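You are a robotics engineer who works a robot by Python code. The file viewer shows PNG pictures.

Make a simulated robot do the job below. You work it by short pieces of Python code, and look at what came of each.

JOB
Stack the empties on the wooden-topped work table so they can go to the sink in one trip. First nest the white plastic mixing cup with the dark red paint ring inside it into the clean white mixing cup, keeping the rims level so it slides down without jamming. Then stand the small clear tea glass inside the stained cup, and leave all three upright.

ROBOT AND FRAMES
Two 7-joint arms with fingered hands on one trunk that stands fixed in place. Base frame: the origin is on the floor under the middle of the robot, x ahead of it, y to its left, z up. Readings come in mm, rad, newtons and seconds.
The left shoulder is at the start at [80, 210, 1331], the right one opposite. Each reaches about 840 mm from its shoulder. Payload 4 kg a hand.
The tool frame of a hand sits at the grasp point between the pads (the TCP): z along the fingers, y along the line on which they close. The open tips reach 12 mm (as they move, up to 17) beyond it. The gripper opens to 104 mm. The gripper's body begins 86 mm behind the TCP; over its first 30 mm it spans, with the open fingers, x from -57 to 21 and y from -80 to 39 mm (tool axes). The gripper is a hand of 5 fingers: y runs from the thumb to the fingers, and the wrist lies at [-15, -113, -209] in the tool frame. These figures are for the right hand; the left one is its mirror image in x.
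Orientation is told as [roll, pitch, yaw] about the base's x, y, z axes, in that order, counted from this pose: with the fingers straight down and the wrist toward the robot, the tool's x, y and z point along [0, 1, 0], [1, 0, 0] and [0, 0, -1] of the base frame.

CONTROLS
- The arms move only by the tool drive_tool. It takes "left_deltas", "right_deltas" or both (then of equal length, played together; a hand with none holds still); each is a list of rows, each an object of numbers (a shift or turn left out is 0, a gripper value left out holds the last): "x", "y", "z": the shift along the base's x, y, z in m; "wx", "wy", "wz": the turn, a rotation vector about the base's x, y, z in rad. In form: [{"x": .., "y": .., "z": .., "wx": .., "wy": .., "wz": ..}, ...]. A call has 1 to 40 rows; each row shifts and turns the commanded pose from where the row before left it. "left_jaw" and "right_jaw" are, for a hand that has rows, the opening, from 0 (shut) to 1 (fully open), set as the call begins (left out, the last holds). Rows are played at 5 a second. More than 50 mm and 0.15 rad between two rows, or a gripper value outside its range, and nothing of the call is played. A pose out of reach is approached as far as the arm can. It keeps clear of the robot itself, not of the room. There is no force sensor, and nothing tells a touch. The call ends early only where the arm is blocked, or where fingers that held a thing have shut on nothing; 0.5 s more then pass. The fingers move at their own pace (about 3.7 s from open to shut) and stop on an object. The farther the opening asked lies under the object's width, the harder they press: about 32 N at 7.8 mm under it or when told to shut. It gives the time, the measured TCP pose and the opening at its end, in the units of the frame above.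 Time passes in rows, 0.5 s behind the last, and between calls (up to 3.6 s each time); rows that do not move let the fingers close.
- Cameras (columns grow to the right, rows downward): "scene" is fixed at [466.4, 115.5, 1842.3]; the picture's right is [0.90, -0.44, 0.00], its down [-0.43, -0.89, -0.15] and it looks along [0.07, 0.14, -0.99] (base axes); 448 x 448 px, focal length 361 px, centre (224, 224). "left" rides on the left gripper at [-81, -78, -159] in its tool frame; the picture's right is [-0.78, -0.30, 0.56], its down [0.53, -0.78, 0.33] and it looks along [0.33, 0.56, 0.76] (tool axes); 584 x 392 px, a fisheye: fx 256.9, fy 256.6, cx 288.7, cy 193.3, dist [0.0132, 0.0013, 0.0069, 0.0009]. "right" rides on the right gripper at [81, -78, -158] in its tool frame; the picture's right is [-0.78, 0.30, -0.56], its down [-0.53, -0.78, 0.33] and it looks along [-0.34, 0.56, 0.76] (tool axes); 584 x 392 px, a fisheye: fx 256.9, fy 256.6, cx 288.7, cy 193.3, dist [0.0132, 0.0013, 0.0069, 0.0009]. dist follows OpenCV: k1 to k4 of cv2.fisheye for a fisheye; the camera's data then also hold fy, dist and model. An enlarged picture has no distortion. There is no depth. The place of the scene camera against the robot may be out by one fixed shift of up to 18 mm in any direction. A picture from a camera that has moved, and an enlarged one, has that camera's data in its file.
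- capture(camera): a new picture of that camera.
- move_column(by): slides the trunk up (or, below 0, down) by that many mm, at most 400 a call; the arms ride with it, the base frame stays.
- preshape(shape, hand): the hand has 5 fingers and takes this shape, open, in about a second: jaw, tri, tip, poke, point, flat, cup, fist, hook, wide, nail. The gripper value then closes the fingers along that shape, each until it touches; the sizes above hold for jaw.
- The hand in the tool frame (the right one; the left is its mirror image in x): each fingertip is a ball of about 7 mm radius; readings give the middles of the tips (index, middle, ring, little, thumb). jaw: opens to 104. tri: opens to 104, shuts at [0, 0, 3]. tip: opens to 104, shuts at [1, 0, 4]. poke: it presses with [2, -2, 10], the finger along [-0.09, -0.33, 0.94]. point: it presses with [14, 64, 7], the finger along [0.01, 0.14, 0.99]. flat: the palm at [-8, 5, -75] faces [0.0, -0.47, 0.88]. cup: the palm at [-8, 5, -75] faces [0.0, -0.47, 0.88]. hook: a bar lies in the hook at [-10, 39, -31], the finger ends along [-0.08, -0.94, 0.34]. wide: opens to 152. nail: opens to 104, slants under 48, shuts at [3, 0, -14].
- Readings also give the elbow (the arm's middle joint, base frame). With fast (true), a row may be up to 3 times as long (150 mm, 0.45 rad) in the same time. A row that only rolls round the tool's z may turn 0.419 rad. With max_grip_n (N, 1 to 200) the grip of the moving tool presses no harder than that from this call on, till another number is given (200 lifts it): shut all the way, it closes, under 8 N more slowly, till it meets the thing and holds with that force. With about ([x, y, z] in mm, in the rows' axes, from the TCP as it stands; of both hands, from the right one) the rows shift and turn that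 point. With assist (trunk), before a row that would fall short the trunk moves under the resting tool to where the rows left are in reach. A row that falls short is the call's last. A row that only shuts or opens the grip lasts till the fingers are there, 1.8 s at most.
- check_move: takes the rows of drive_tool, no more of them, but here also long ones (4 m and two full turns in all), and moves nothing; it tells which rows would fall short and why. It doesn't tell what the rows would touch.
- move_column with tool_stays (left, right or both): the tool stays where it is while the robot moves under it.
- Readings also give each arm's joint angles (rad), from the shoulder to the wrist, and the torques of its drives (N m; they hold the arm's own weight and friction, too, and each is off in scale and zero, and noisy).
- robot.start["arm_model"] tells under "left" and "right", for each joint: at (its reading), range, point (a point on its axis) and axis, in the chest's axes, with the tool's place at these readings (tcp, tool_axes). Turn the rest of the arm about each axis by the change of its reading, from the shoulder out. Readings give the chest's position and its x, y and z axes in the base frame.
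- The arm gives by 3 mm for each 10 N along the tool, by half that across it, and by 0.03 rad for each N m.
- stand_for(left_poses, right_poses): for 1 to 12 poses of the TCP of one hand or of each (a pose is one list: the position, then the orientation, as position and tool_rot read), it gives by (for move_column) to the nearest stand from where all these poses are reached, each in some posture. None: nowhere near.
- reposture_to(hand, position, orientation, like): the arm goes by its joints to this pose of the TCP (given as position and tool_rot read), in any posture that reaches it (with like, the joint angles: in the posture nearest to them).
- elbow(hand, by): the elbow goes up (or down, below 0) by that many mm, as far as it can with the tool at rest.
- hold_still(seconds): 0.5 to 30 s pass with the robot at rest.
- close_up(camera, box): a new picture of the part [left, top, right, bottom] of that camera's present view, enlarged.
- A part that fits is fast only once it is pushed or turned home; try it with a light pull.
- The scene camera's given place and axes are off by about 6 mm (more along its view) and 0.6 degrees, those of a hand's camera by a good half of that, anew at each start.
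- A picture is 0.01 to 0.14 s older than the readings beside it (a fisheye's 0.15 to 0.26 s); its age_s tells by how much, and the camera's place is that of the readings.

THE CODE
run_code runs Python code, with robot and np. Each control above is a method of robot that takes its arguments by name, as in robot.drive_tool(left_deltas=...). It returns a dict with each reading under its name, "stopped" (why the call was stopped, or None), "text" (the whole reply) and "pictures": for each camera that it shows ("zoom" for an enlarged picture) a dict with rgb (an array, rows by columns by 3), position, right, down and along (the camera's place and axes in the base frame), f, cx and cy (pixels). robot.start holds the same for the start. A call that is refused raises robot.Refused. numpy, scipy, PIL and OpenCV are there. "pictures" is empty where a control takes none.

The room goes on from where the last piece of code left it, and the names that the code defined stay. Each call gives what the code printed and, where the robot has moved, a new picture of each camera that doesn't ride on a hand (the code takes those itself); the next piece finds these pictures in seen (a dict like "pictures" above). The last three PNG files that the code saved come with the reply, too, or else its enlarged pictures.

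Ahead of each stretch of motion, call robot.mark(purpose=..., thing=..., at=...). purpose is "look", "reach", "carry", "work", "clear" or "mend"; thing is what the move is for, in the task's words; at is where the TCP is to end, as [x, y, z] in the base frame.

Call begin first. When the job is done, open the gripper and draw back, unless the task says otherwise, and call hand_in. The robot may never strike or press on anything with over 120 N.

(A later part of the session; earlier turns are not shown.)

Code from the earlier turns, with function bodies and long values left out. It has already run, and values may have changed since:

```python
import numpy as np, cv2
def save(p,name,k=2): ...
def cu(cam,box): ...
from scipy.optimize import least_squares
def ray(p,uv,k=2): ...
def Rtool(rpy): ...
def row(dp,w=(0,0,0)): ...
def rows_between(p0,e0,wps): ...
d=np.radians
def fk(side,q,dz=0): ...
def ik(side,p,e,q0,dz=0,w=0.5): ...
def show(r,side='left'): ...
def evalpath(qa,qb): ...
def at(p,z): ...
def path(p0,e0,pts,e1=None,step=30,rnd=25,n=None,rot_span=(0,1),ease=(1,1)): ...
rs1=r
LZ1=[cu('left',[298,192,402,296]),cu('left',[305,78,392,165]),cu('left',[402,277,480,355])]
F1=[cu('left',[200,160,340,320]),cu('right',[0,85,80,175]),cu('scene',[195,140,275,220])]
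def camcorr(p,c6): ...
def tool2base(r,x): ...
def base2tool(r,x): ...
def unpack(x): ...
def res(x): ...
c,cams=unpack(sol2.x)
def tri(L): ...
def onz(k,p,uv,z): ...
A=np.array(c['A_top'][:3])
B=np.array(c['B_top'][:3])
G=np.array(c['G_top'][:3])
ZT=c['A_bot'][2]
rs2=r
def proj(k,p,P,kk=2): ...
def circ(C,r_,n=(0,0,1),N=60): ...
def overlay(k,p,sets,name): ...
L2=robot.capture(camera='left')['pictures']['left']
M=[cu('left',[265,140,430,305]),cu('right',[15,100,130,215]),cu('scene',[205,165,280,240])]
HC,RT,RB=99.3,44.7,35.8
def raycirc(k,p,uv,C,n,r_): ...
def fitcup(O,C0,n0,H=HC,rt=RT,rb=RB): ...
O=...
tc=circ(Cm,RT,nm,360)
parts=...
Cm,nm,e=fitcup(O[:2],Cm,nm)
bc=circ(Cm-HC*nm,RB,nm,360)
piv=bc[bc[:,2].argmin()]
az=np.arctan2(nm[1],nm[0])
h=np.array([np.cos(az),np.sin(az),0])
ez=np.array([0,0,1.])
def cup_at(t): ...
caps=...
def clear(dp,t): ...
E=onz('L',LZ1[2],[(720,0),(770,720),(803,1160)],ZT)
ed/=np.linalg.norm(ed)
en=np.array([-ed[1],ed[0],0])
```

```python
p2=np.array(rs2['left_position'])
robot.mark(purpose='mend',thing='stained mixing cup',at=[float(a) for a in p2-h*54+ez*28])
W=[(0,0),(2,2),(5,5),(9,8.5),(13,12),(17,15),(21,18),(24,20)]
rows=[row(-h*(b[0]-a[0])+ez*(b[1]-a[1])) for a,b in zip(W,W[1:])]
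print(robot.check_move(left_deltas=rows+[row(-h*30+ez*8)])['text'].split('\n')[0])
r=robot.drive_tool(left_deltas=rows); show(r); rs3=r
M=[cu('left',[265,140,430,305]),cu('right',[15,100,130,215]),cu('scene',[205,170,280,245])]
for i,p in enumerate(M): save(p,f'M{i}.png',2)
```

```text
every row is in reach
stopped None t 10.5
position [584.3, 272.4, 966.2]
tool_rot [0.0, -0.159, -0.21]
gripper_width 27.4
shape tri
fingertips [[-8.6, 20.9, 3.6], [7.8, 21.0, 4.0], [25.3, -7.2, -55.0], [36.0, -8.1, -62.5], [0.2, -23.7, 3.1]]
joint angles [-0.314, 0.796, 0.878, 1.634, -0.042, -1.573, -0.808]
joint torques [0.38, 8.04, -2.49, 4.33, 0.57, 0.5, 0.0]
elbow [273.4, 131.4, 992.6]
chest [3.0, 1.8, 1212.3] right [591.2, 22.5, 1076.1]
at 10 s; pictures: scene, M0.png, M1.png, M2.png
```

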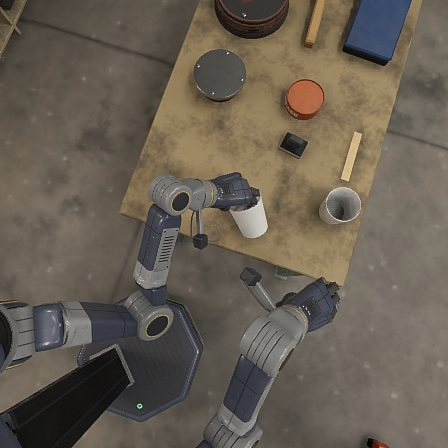

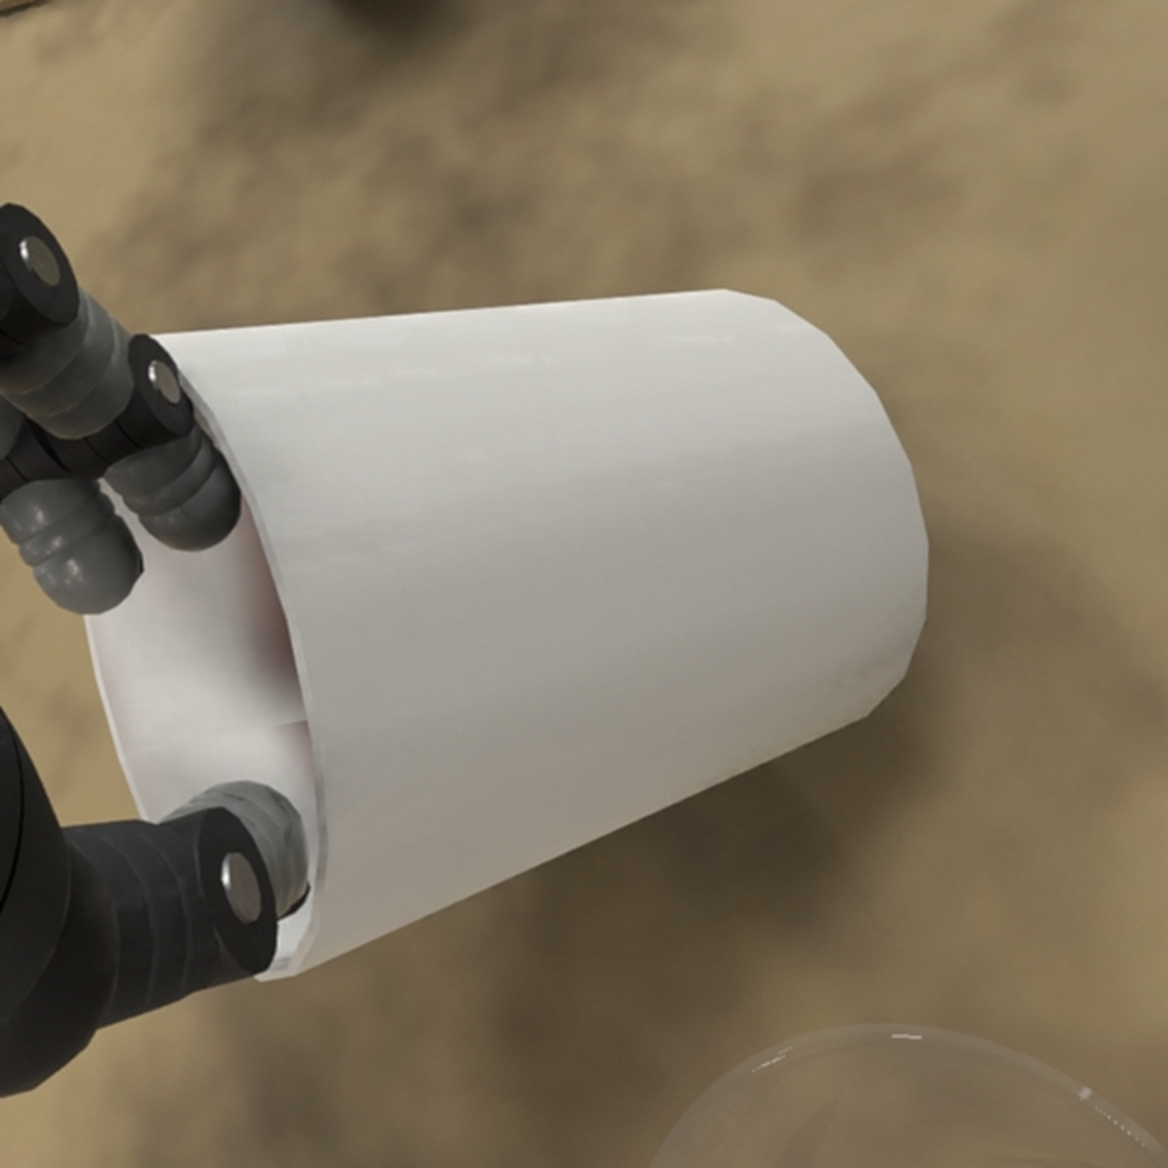

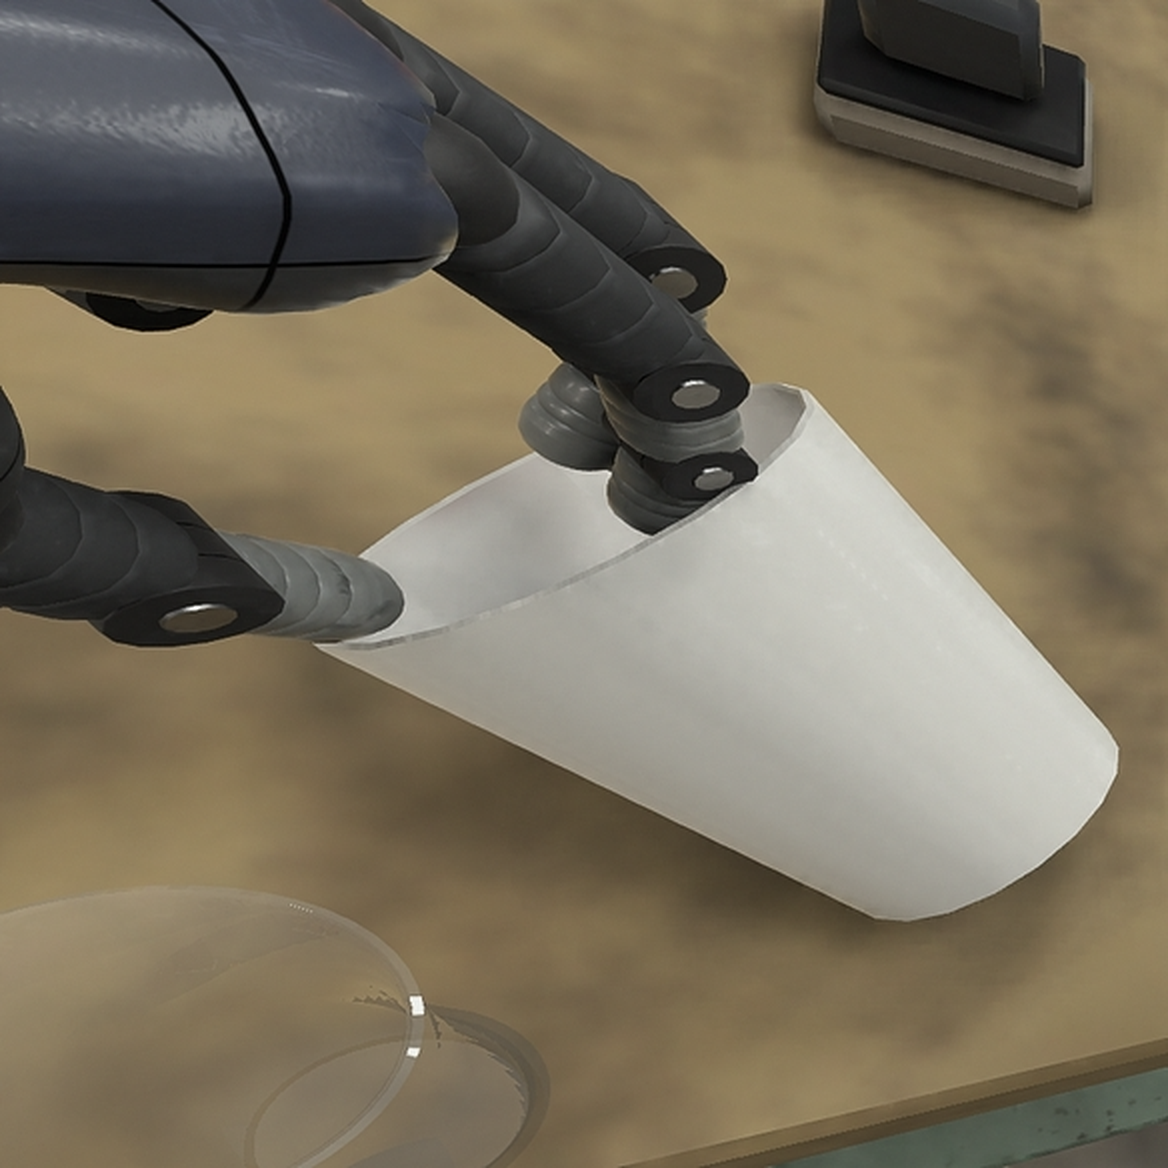

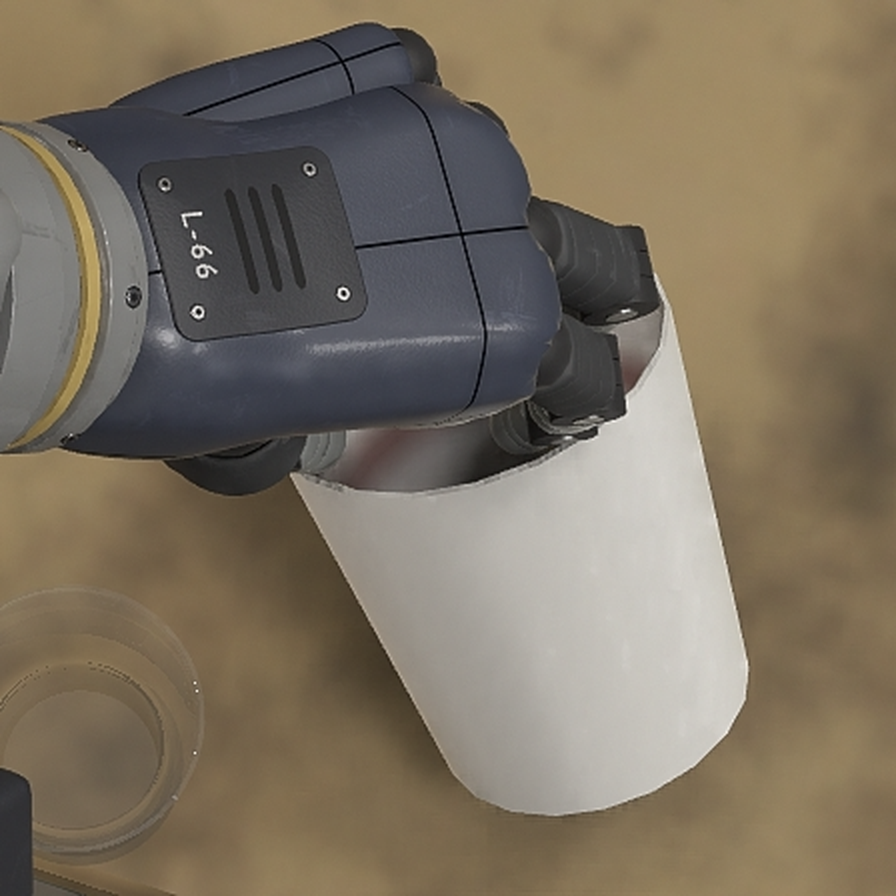

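```python
O=[('t','L',M[0],[(185,372),(222,430),(258,505),(288,610),(312,720),(326,820),(324,895),(313,945),(295,975),(260,981),(85,620),(95,670),(115,750),(141,818)]),
('b','L',M[0],[(724,289),(775,300),(830,335),(877,393),(911,466),(929,545),(925,617),(904,678),(866,716)])]
C_,n_,e=fitcup(O,[597,275,950],[0,.7,.7]); bc=circ(C_-HC*n_,RB,n_,360)
tilt=np.degrees(np.arccos(n_[2])); azz=np.degrees(np.arctan2(n_[1],n_[0]))
print(C_,e,tilt,azz,bc[bc[:,2].argmin()])
if 42<tilt<50 and abs(azz-92)<8:
    W=[(24,20),(26,21),(30,23),(34,24.5),(38,26),(42,27),(46,28),(50,29),(54,30),(56,30.5)]
    rows=[row(-h*(b[0]-a[0])+ez*(b[1]-a[1])) for a,b in zip(W,W[1:])]
    r=robot.drive_tool(left_deltas=rows); show(r); rs4=r
    L4=robot.capture(camera='left')['pictures']['left'];R4=robot.capture(camera='right')['pictures']['right']
    save(L4,'L4.png');save(R4,'R4.png')
```

```text
[600.8867 277.4486 946.011 ] 0.16572633368434983 45.7000222349335 90.06518028316253 [600.9975 231.3836 851.0367]
stopped None t 12.6
position [585.3, 240.0, 975.7]
tool_rot [0.0, -0.159, -0.21]
gripper_width 27.4
shape tri
fingertips [[-8.6, 20.9, 3.6], [7.8, 21.0, 4.0], [25.3, -7.2, -55.0], [36.0, -8.1, -62.5], [0.2, -23.7, 3.1]]
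joint angles [-0.387, 0.796, 0.846, 1.667, -0.082, -1.569, -0.728]
joint torques [-0.39, 7.59, -2.52, 4.35, 0.49, 0.6, 0.05]
elbow [264.2, 119.1, 995.3]
chest [3.0, 1.8, 1212.3] right [591.2, 22.4, 1076.0]
at 13 s; pictures: scene, L4.png, R4.png
```

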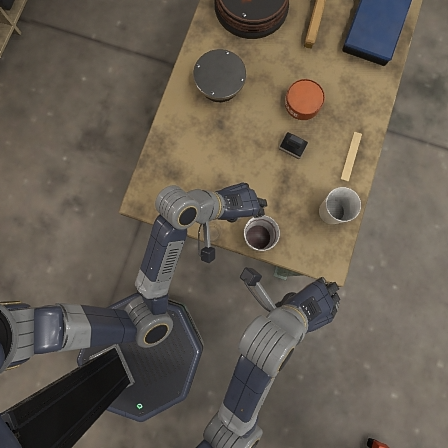

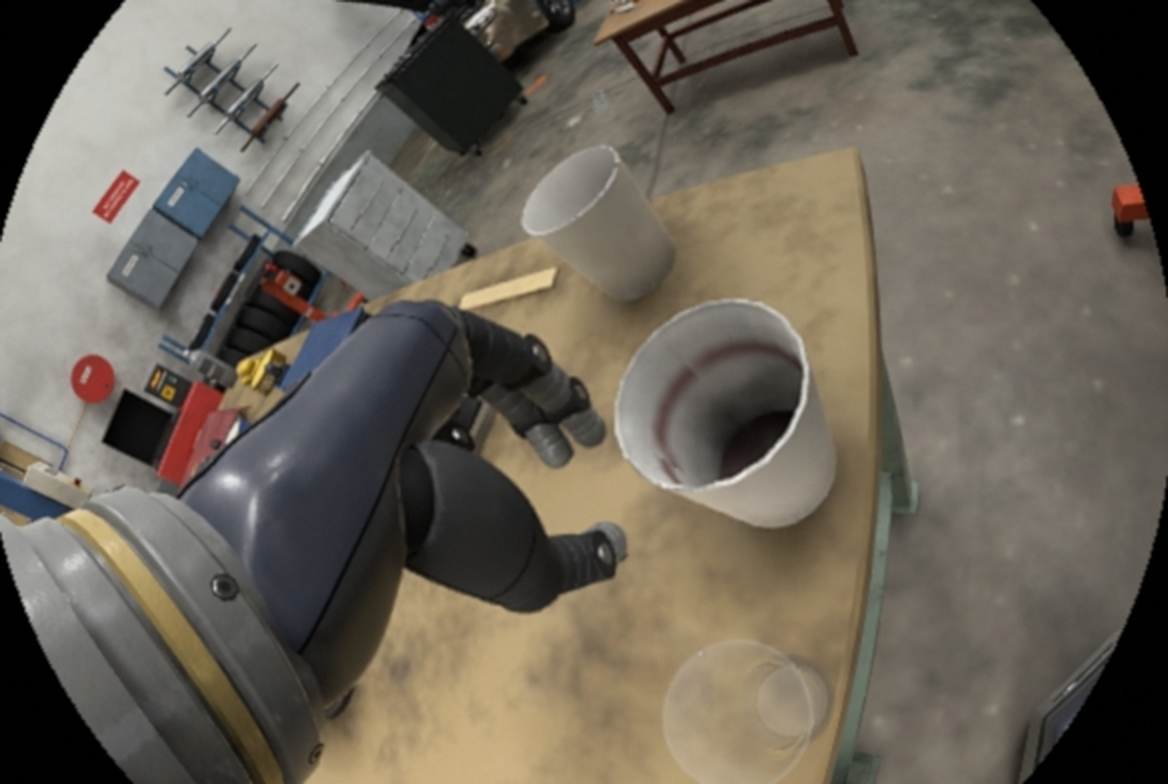

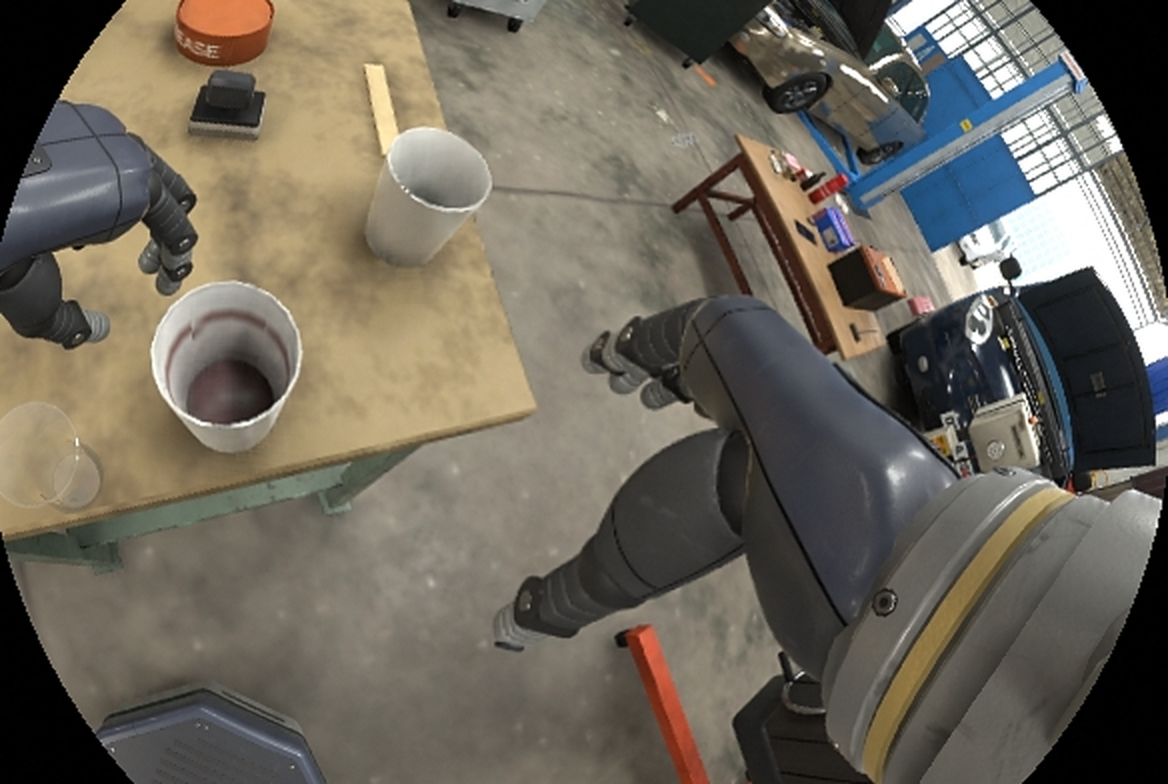

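```python
N=[cu('left',[298,140,428,270]),cu('left',[255,65,345,155]),cu('left',[325,300,417,392])]
for i,p in enumerate(N): save(p,f'N{i}.png',2)
```

```text
at 13 s; pictures: N0.png, N1.png, N2.png
```

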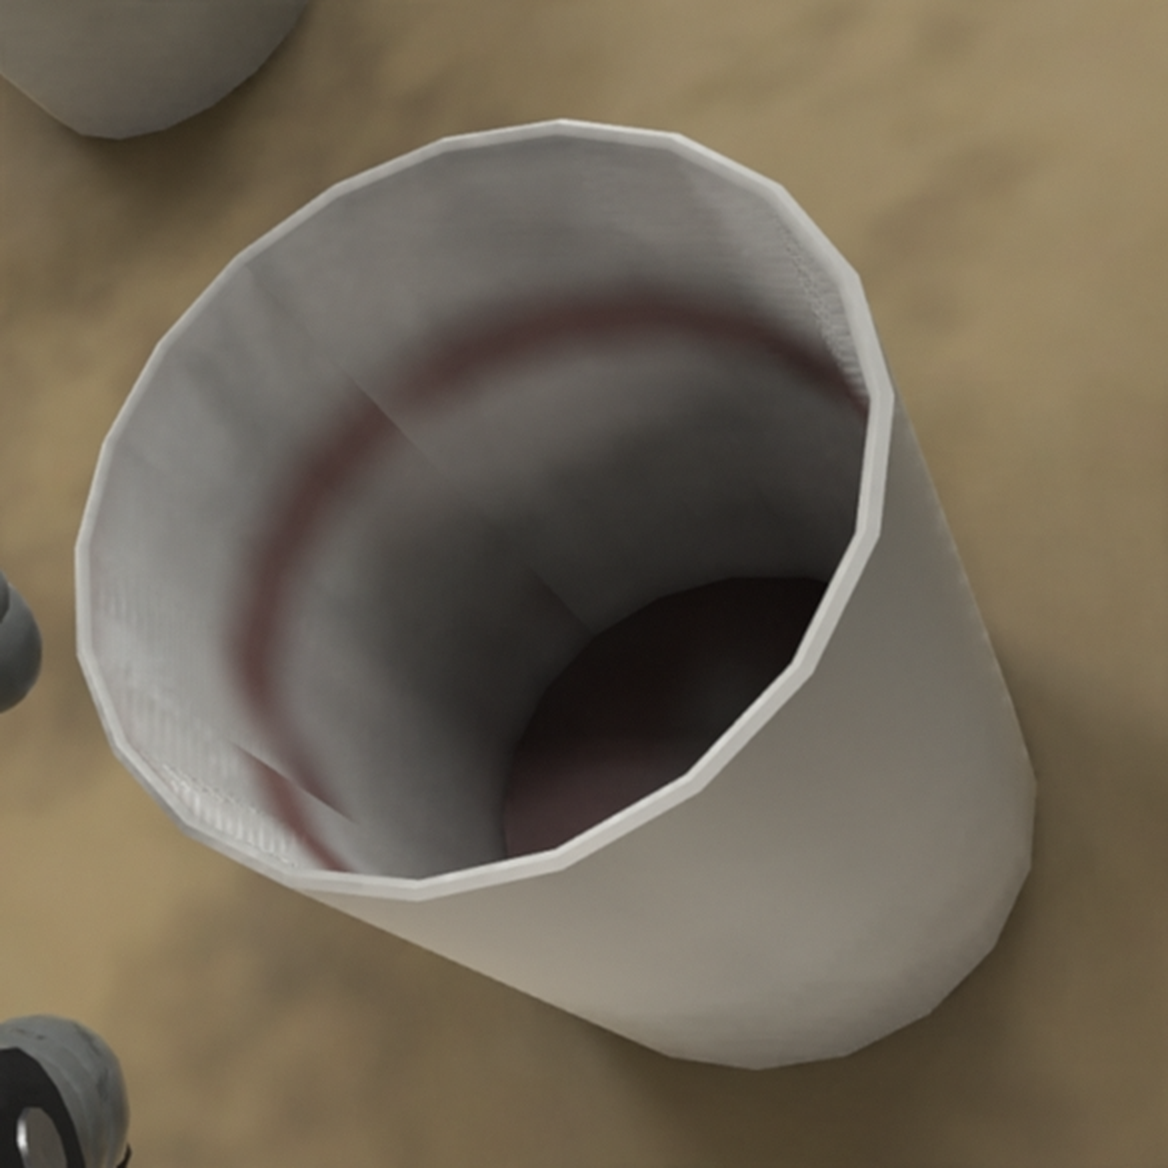

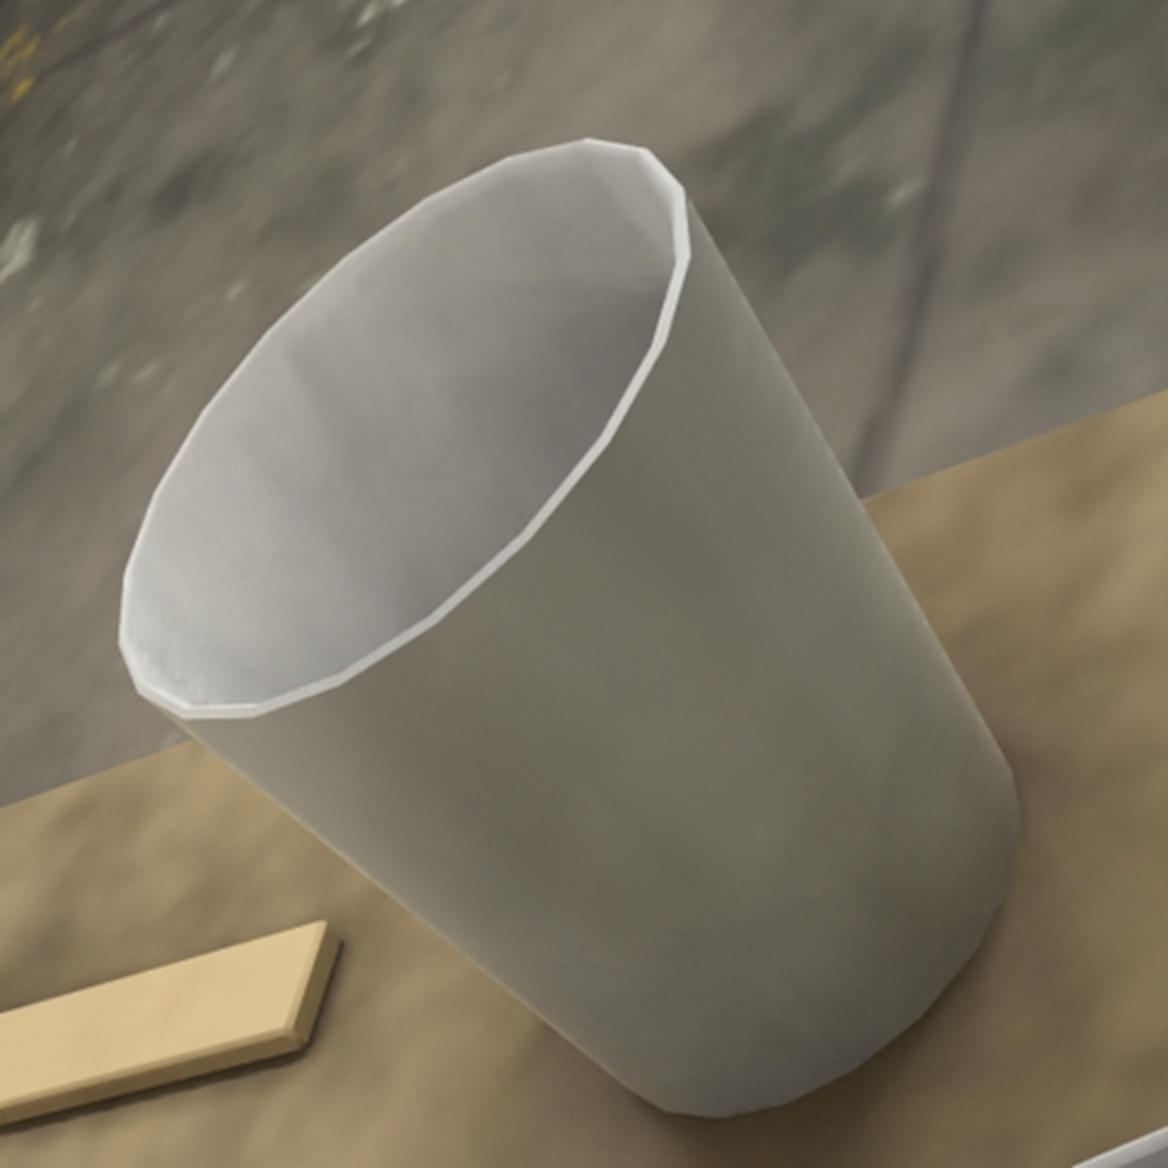

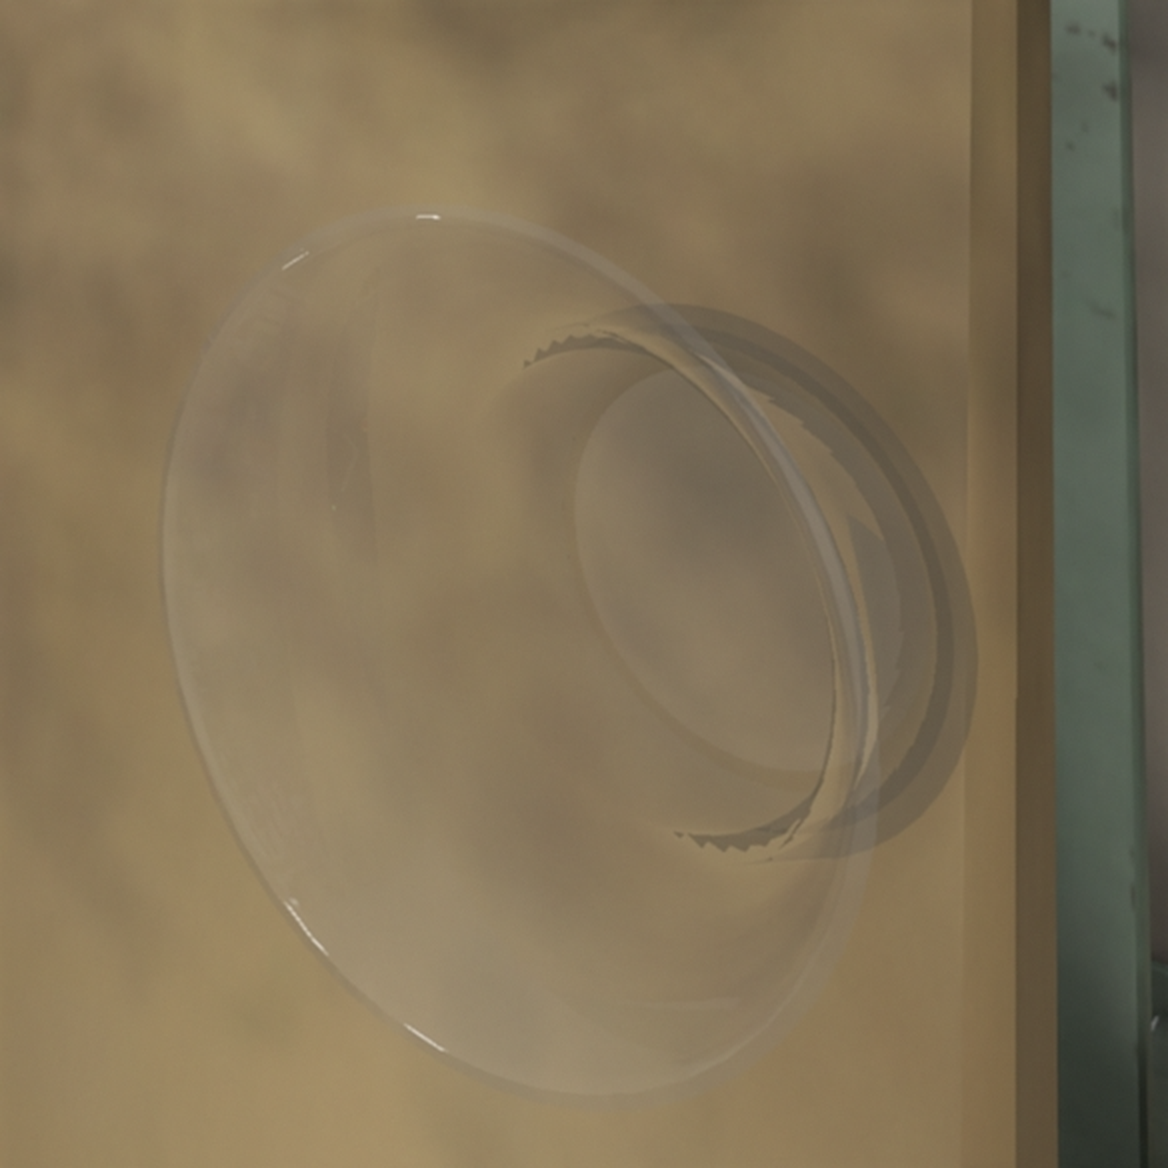

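```python
OA=[('t','L',N[0],[(75,550),(103,441),(159,343),(236,259),(333,186),(443,138),(562,119),(681,135),(784,186),(858,274),(894,396),(880,534),(814,672),(703,789),(566,868),(419,900),(290,885),(186,835),(114,750),(78,657)]),
('b','L',N[0],[(672,1058),(758,1070),(848,1055),(931,1013),(995,947),(1031,866),(1035,778)])]
OB=[('t','L',N[1],[(118,642),(123,577),(154,494),(203,411),(268,332),(344,259),(426,199),(510,158),(586,138),(647,149),(684,188),(690,257),(664,345),(610,443),(532,537),(440,620),(345,683),(257,715),(186,719),(138,693)]),
('b','L',N[1],[(666,1111),(722,1118),(790,1104),(858,1068),(923,1016),(974,955),(1007,890),(1020,829),(1012,771)])]
OG=[('t','L',N[2],[(161,550),(178,420),(225,318),(290,248),(360,213),(440,203),(540,226),(630,272),(700,335),(770,420),(830,540),(868,660),(878,800),(855,930),(800,1025),(720,1083),(610,1108),(510,1092),(410,1040),(300,935),(230,825),(180,690)])]
A2,nA,e=fitcup(OA,[603,196,952],[0,0,1]);print(A2,nA,e)
B2,nB,e=fitcup(OB,B,[0,0,1]);print(B2,nB,e)
G2,nG,e=fitcup(OG,G,[0,0,1],rt=28.8);print(G2,nG,e)
P=onz('L',N[0],OA[0][3],A2[2]); a=np.arctan2(P[:,1]-A2[1],P[:,0]-A2[0]); print('phase',np.degrees(np.angle(np.exp(20j*a).mean())/20).round(1))
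def uv_(yaw): u=np.array([np.cos(yaw),np.sin(yaw),0]); return u,np.array([-u[1],u[0],0])
def pinch(C,e,rad,depth):
    u,_=uv_(e[2]); return C-rad*u-depth*ez-Rtool(e)@[0,-1,3.5]
for yaw in (-12,-20):
    e_=[0,d(-9),d(yaw)]; g=pinch(A2,e_,42.6,9); b=pinch(B,e_,42.6,9)
    wp=[(at(g,975),e_),(g,e_),(at(g,1065),e_),(at(b,1065),e_),(at(b,968),e_)]
    print(g,robot.check_move(left_deltas=rows_between(rs4['left_position'],rs4['left_tool_rot'],wp))['text'].split('\n')[0])
    for mv in ([-30,-110,0],[-20,-150,0],[-60,-180,0]):
        print('  ',mv,robot.check_move(left_deltas=rows_between(rs4['left_position'],rs4['left_tool_rot'],wp),right_deltas=[row(mv)]+[row([0,0,0])]*4)['text'].split('\n')[0])
```

```text
[601.294  182.2489 951.6048] [0.0016 0.0012 1.    ] 0.09012691822860663
[818.3447 154.4955 951.9497] [0.0004 0.0019 1.    ] 0.09679772792945386
[490.9942 247.7104 936.2334] [0.0122 0.0096 0.9999] 0.09573220752800031
phase -1.3
[560.0555 191.0144 946.2182] every row is in reach
   [-30, -110, 0] every row is in reach
   [-20, -150, 0] every row is in reach
   [-60, -180, 0] every row is in reach
[561.6767 196.6684 946.2182] every row is in reach
   [-30, -110, 0] every row is in reach
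   [-20, -150, 0] every row is in reach
   [-60, -180, 0] every row is in reach
at 13 s; pictures: scene
```

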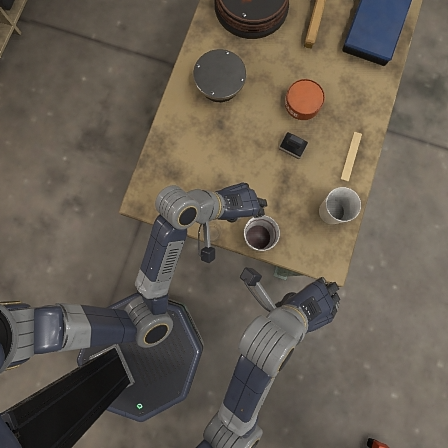

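```python
B=np.array([818.4,154.8,952.0]); G=np.array([491.0,248.0,936.3]); ZT=852.5
eA=[0,d(-9),d(-11)]; g=pinch(A2,eA,42.6,9)
robot.mark(purpose='reach',thing='stained mixing cup',at=[float(a) for a in g])
rows,X=path(rs4['left_position'],rs4['left_tool_rot'],[at(g,977),at(g,970)],eA,n=9,rnd=4)
rrows,_=path(rs4['right_position'],rs4['right_tool_rot'],[np.array(rs4['right_position'])+[0,-110,0]],[0,0,d(20)],n=9)
ck=robot.check_move(left_deltas=rows,right_deltas=rrows)['text'].split('\n')[0]; print(ck)
if 'every row' in ck:
    r=robot.drive_tool(left_deltas=rows,right_deltas=rrows); show(r); rs5=r
    Q=cu('left',[235,140,405,310])
    overlay('L',Q,[circ(A2,RT),circ(at(A2,ZT),RB),tool2base(r,r['left_fingertips'])],'o.png')
    save(robot.capture(camera='right')['pictures']['right'],'R.png')
```

```text
every row is in reach
stopped None t 15.5
position [560.6, 190.0, 971.2]
tool_rot [0.001, -0.159, -0.192]
gripper_width 27.4
shape tri
fingertips [[-8.6, 20.9, 3.6], [7.8, 21.0, 4.0], [25.3, -7.2, -55.0], [36.0, -8.1, -62.5], [0.2, -23.7, 3.1]]
joint angles [-0.576, 0.696, 0.862, 1.801, -0.124, -1.545, -0.593]
joint torques [0.21, 6.66, -2.07, 3.88, 0.51, 0.72, -0.01]
elbow [224.9, 97.4, 973.2]
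chest [3.1, -0.2, 1211.7] right [590.2, -89.2, 1076.3]
at 16 s; pictures: scene, o.png, R.png
```

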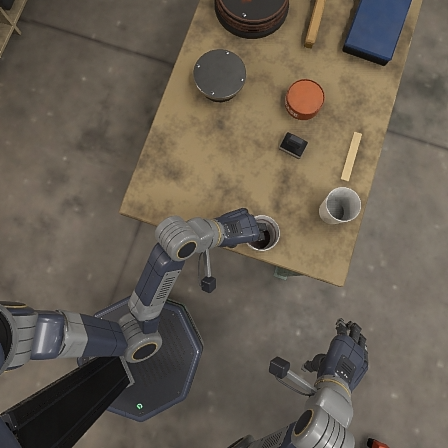

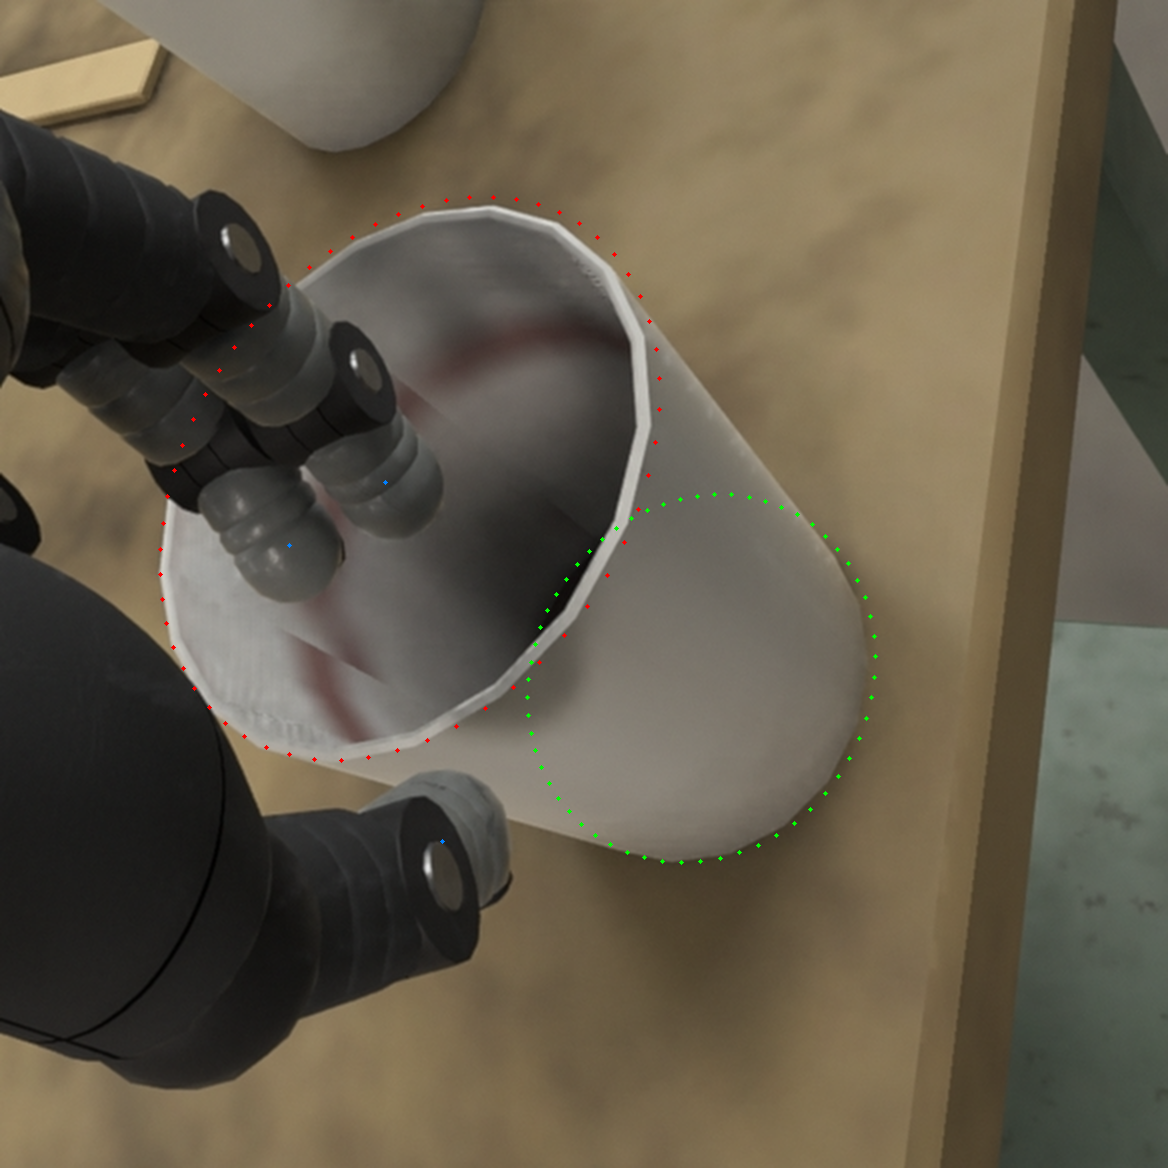

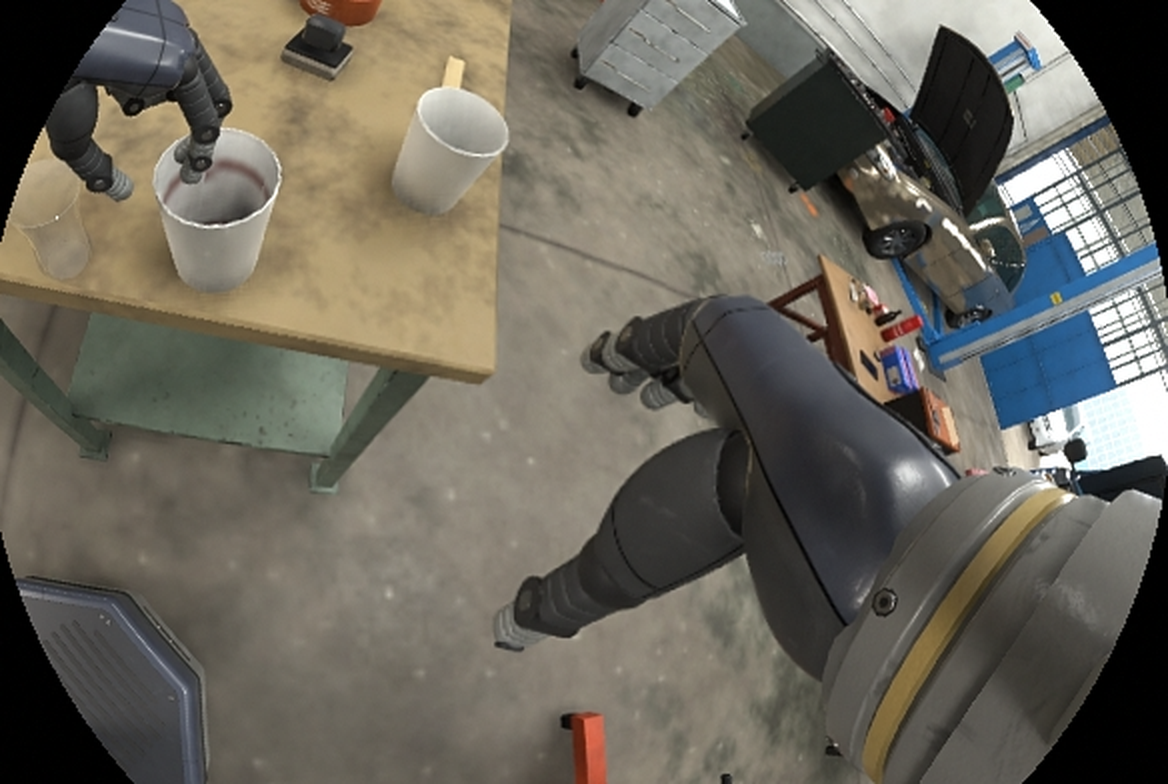

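```python
OA=[('t','L',Q,[(356,241),(423,213),(493,206),(559,223),(613,268),(646,338),(651,427),(625,524),(573,619),(500,695),(416,744),(332,759),(259,745),(204,703),(171,643),(162,571)]),
('b','L',Q,[(647,859),(700,860),(753,845),(802,814),(840,770),(865,715),(871,656),(860,600)])]
A3,nA,e=fitcup(OA,A2,[0,0,1]);print(A3,nA,e)
GS=cu('right',[5,70,80,145]); save(GS,'GS.png')
g=pinch(A3,eA,42.6,9.5); print(g)
rows,X=path(rs5['left_position'],rs5['left_tool_rot'],[g],None,n=6)
r=robot.drive_tool(left_deltas=rows); show(r); rs6=r
Q=cu('left',[225,130,405,310])
overlay('L',Q,[circ(A3,RT),circ(at(A3,ZT),RB),tool2base(r,r['left_fingertips'])],'o.png')
# pinch only if the rim is still where it was measured
pp=proj('L',Q,circ(A3,43.5,N=72),1); im=Q['rgb'].astype(float).min(2); im=cv2.dilate(im,np.ones((7,7)))
frac=np.mean([im[int(y),int(x)]>140 for x,y in pp]); print('rim match',frac)
if frac>0.55:
    r=robot.drive_tool(left_deltas=[row([0,0,0])],left_jaw=0.0,max_grip_n=14); show(r); rs7=r
    Q2=cu('left',[225,130,405,310])
    overlay('L',Q2,[circ(A3,RT),circ(at(A3,ZT),RB),tool2base(r,r['left_fingertips'])],'o2.png')
```

```text
[603.0671 183.7207 949.2365] [0.004  0.0042 1.    ] 0.13647880186579164
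[561.6818 191.7651 943.3499]
stopped None t 17.0
position [560.9, 193.5, 943.7]
tool_rot [0.001, -0.159, -0.192]
gripper_width 27.4
shape tri
fingertips [[-8.6, 20.9, 3.6], [7.8, 21.0, 4.0], [25.3, -7.2, -55.0], [36.0, -8.1, -62.5], [0.2, -23.7, 3.1]]
joint angles [-0.588, 0.628, 0.89, 1.773, -0.073, -1.47, -0.593]
joint torques [-0.59, 6.58, -1.96, 4.61, 0.46, 0.67, 0.06]
elbow [210.5, 102.4, 960.5]
chest [3.1, -0.2, 1211.7] right [590.6, -88.7, 1076.6]
rim match 0.3888888888888889
at 17 s; pictures: scene, GS.png, o.png
```

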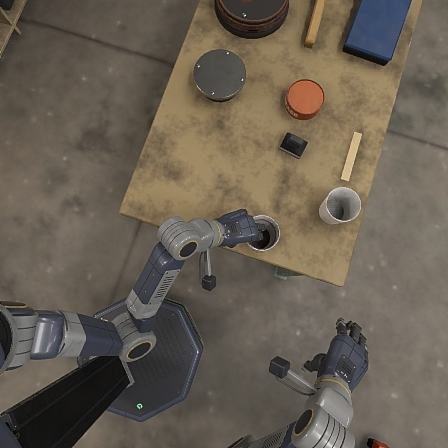

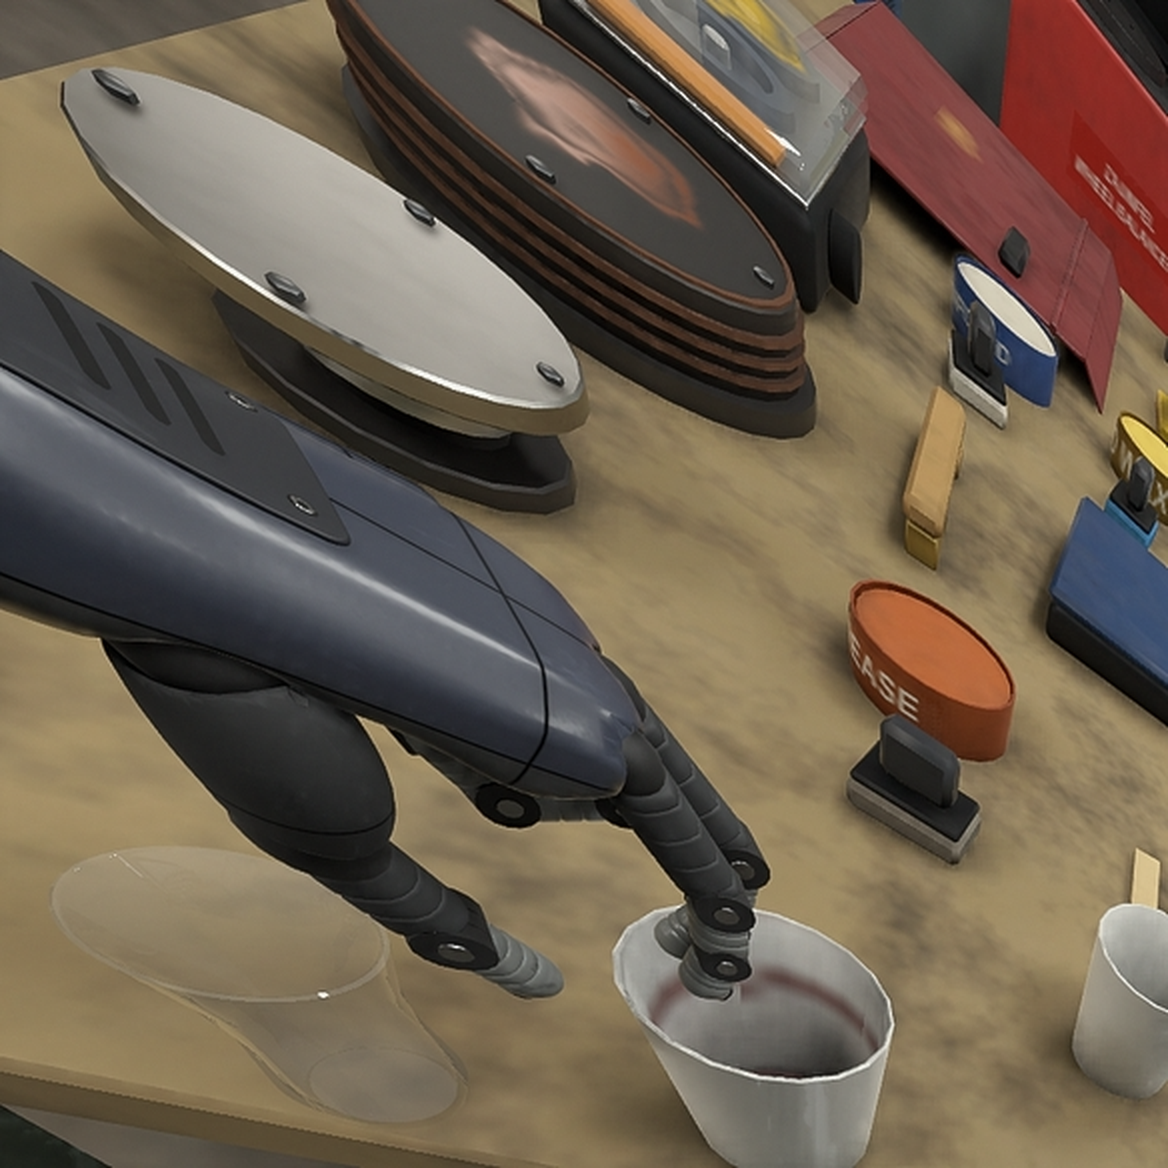

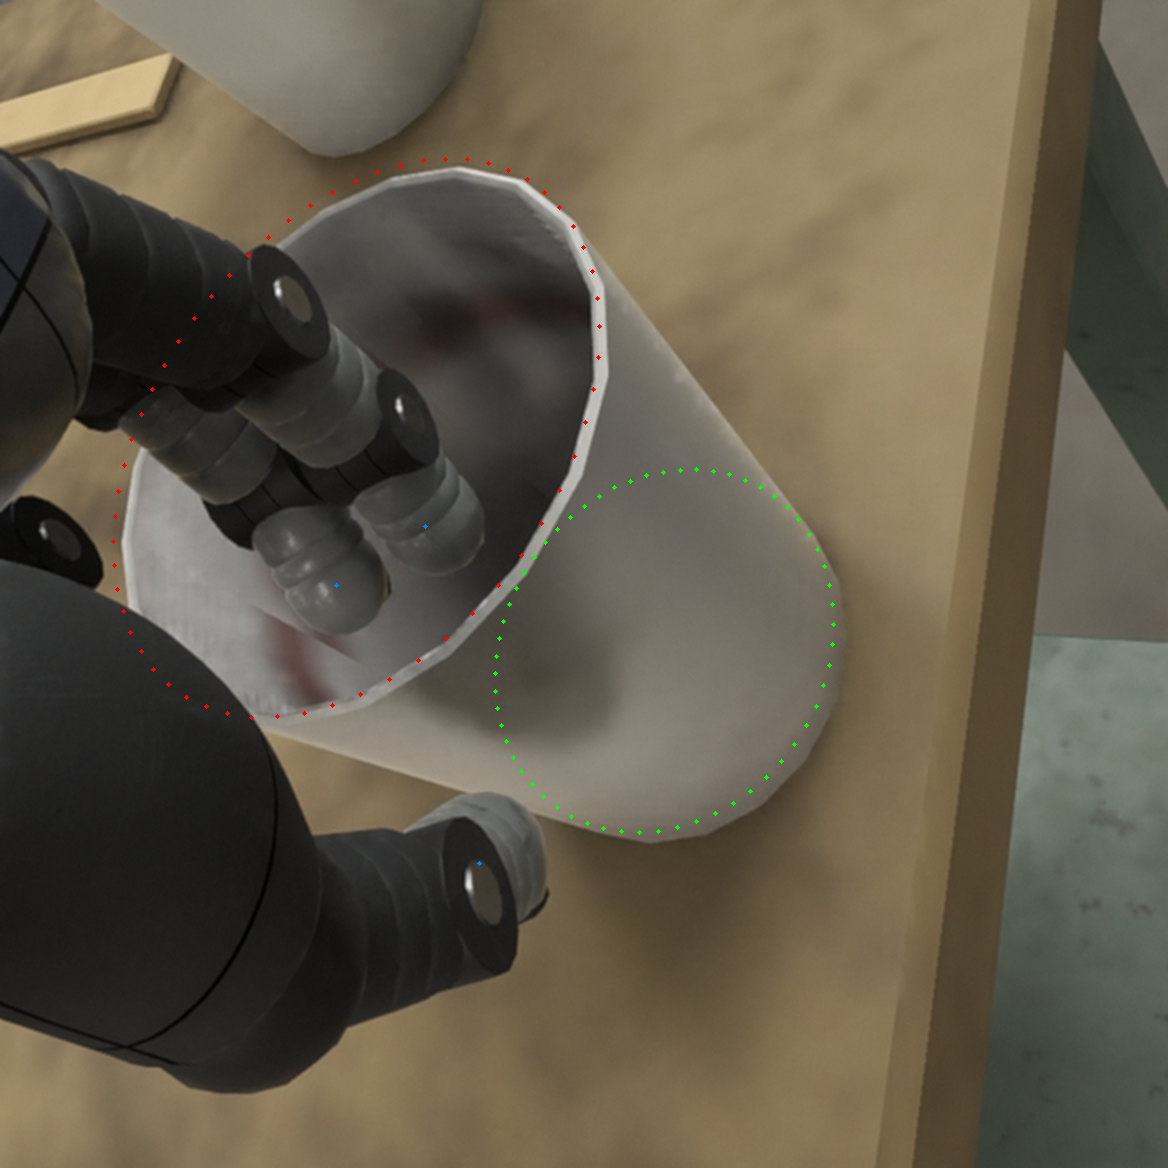

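```python
r=robot.drive_tool(left_deltas=[row([0,0,0])],left_jaw=0.0,max_grip_n=14); show(r); rs7=r
Q2=cu('left',[225,130,405,310])
overlay('L',Q2,[tool2base(r,r['left_fingertips'])],'o2.png')
eB=[0,d(-9),d(-9)]; b=pinch(B+ez*23,eB,42.6,9.5)
robot.mark(purpose='carry',thing='stained mixing cup',at=[float(a) for a in b])
r=robot.drive_tool(left_deltas=[row([0,0,z]) for z in (2,4,6,6)]); show(r); rs8=r
Q3=cu('left',[225,130,405,310])
overlay('L',Q3,[tool2base(r,r['left_fingertips'])],'o3.png')
RQ=cu('right',[55,45,165,155]); save(RQ,'RQ.png')
```

```text
stopped None t 18.9
position [560.8, 193.4, 943.8]
tool_rot [0.001, -0.157, -0.192]
gripper_width 0.1
shape tri
fingertips [[-8.0, 4.1, 4.4], [9.1, 7.4, 3.7], [23.3, -6.8, -60.8], [36.3, -8.3, -65.8], [0.4, -7.4, 4.0]]
joint angles [-0.588, 0.628, 0.89, 1.773, -0.073, -1.47, -0.593]
joint torques [0.09, 6.47, -2.01, 4.54, 0.37, 0.61, -0.02]
elbow [210.5, 102.4, 960.5]
chest [3.1, -0.2, 1211.7] right [590.5, -88.8, 1076.6]
stopped None t 20.2
position [560.1, 193.7, 962.3]
tool_rot [0.001, -0.157, -0.192]
gripper_width 0.1
shape tri
fingertips [[-9.9, 6.5, 4.5], [9.1, 7.4, 3.7], [25.1, -4.7, -65.4], [36.9, -5.2, -71.4], [-0.2, -7.6, 3.5]]
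joint angles [-0.571, 0.67, 0.864, 1.791, -0.101, -1.522, -0.592]
joint torques [0.25, 7.17, -2.39, 4.35, 0.43, 0.64, -0.01]
elbow [219.9, 100.9, 968.1]
chest [3.2, -0.2, 1211.7] right [590.6, -88.8, 1076.6]
at 20 s; pictures: scene, o2.png, o3.png, RQ.png
```

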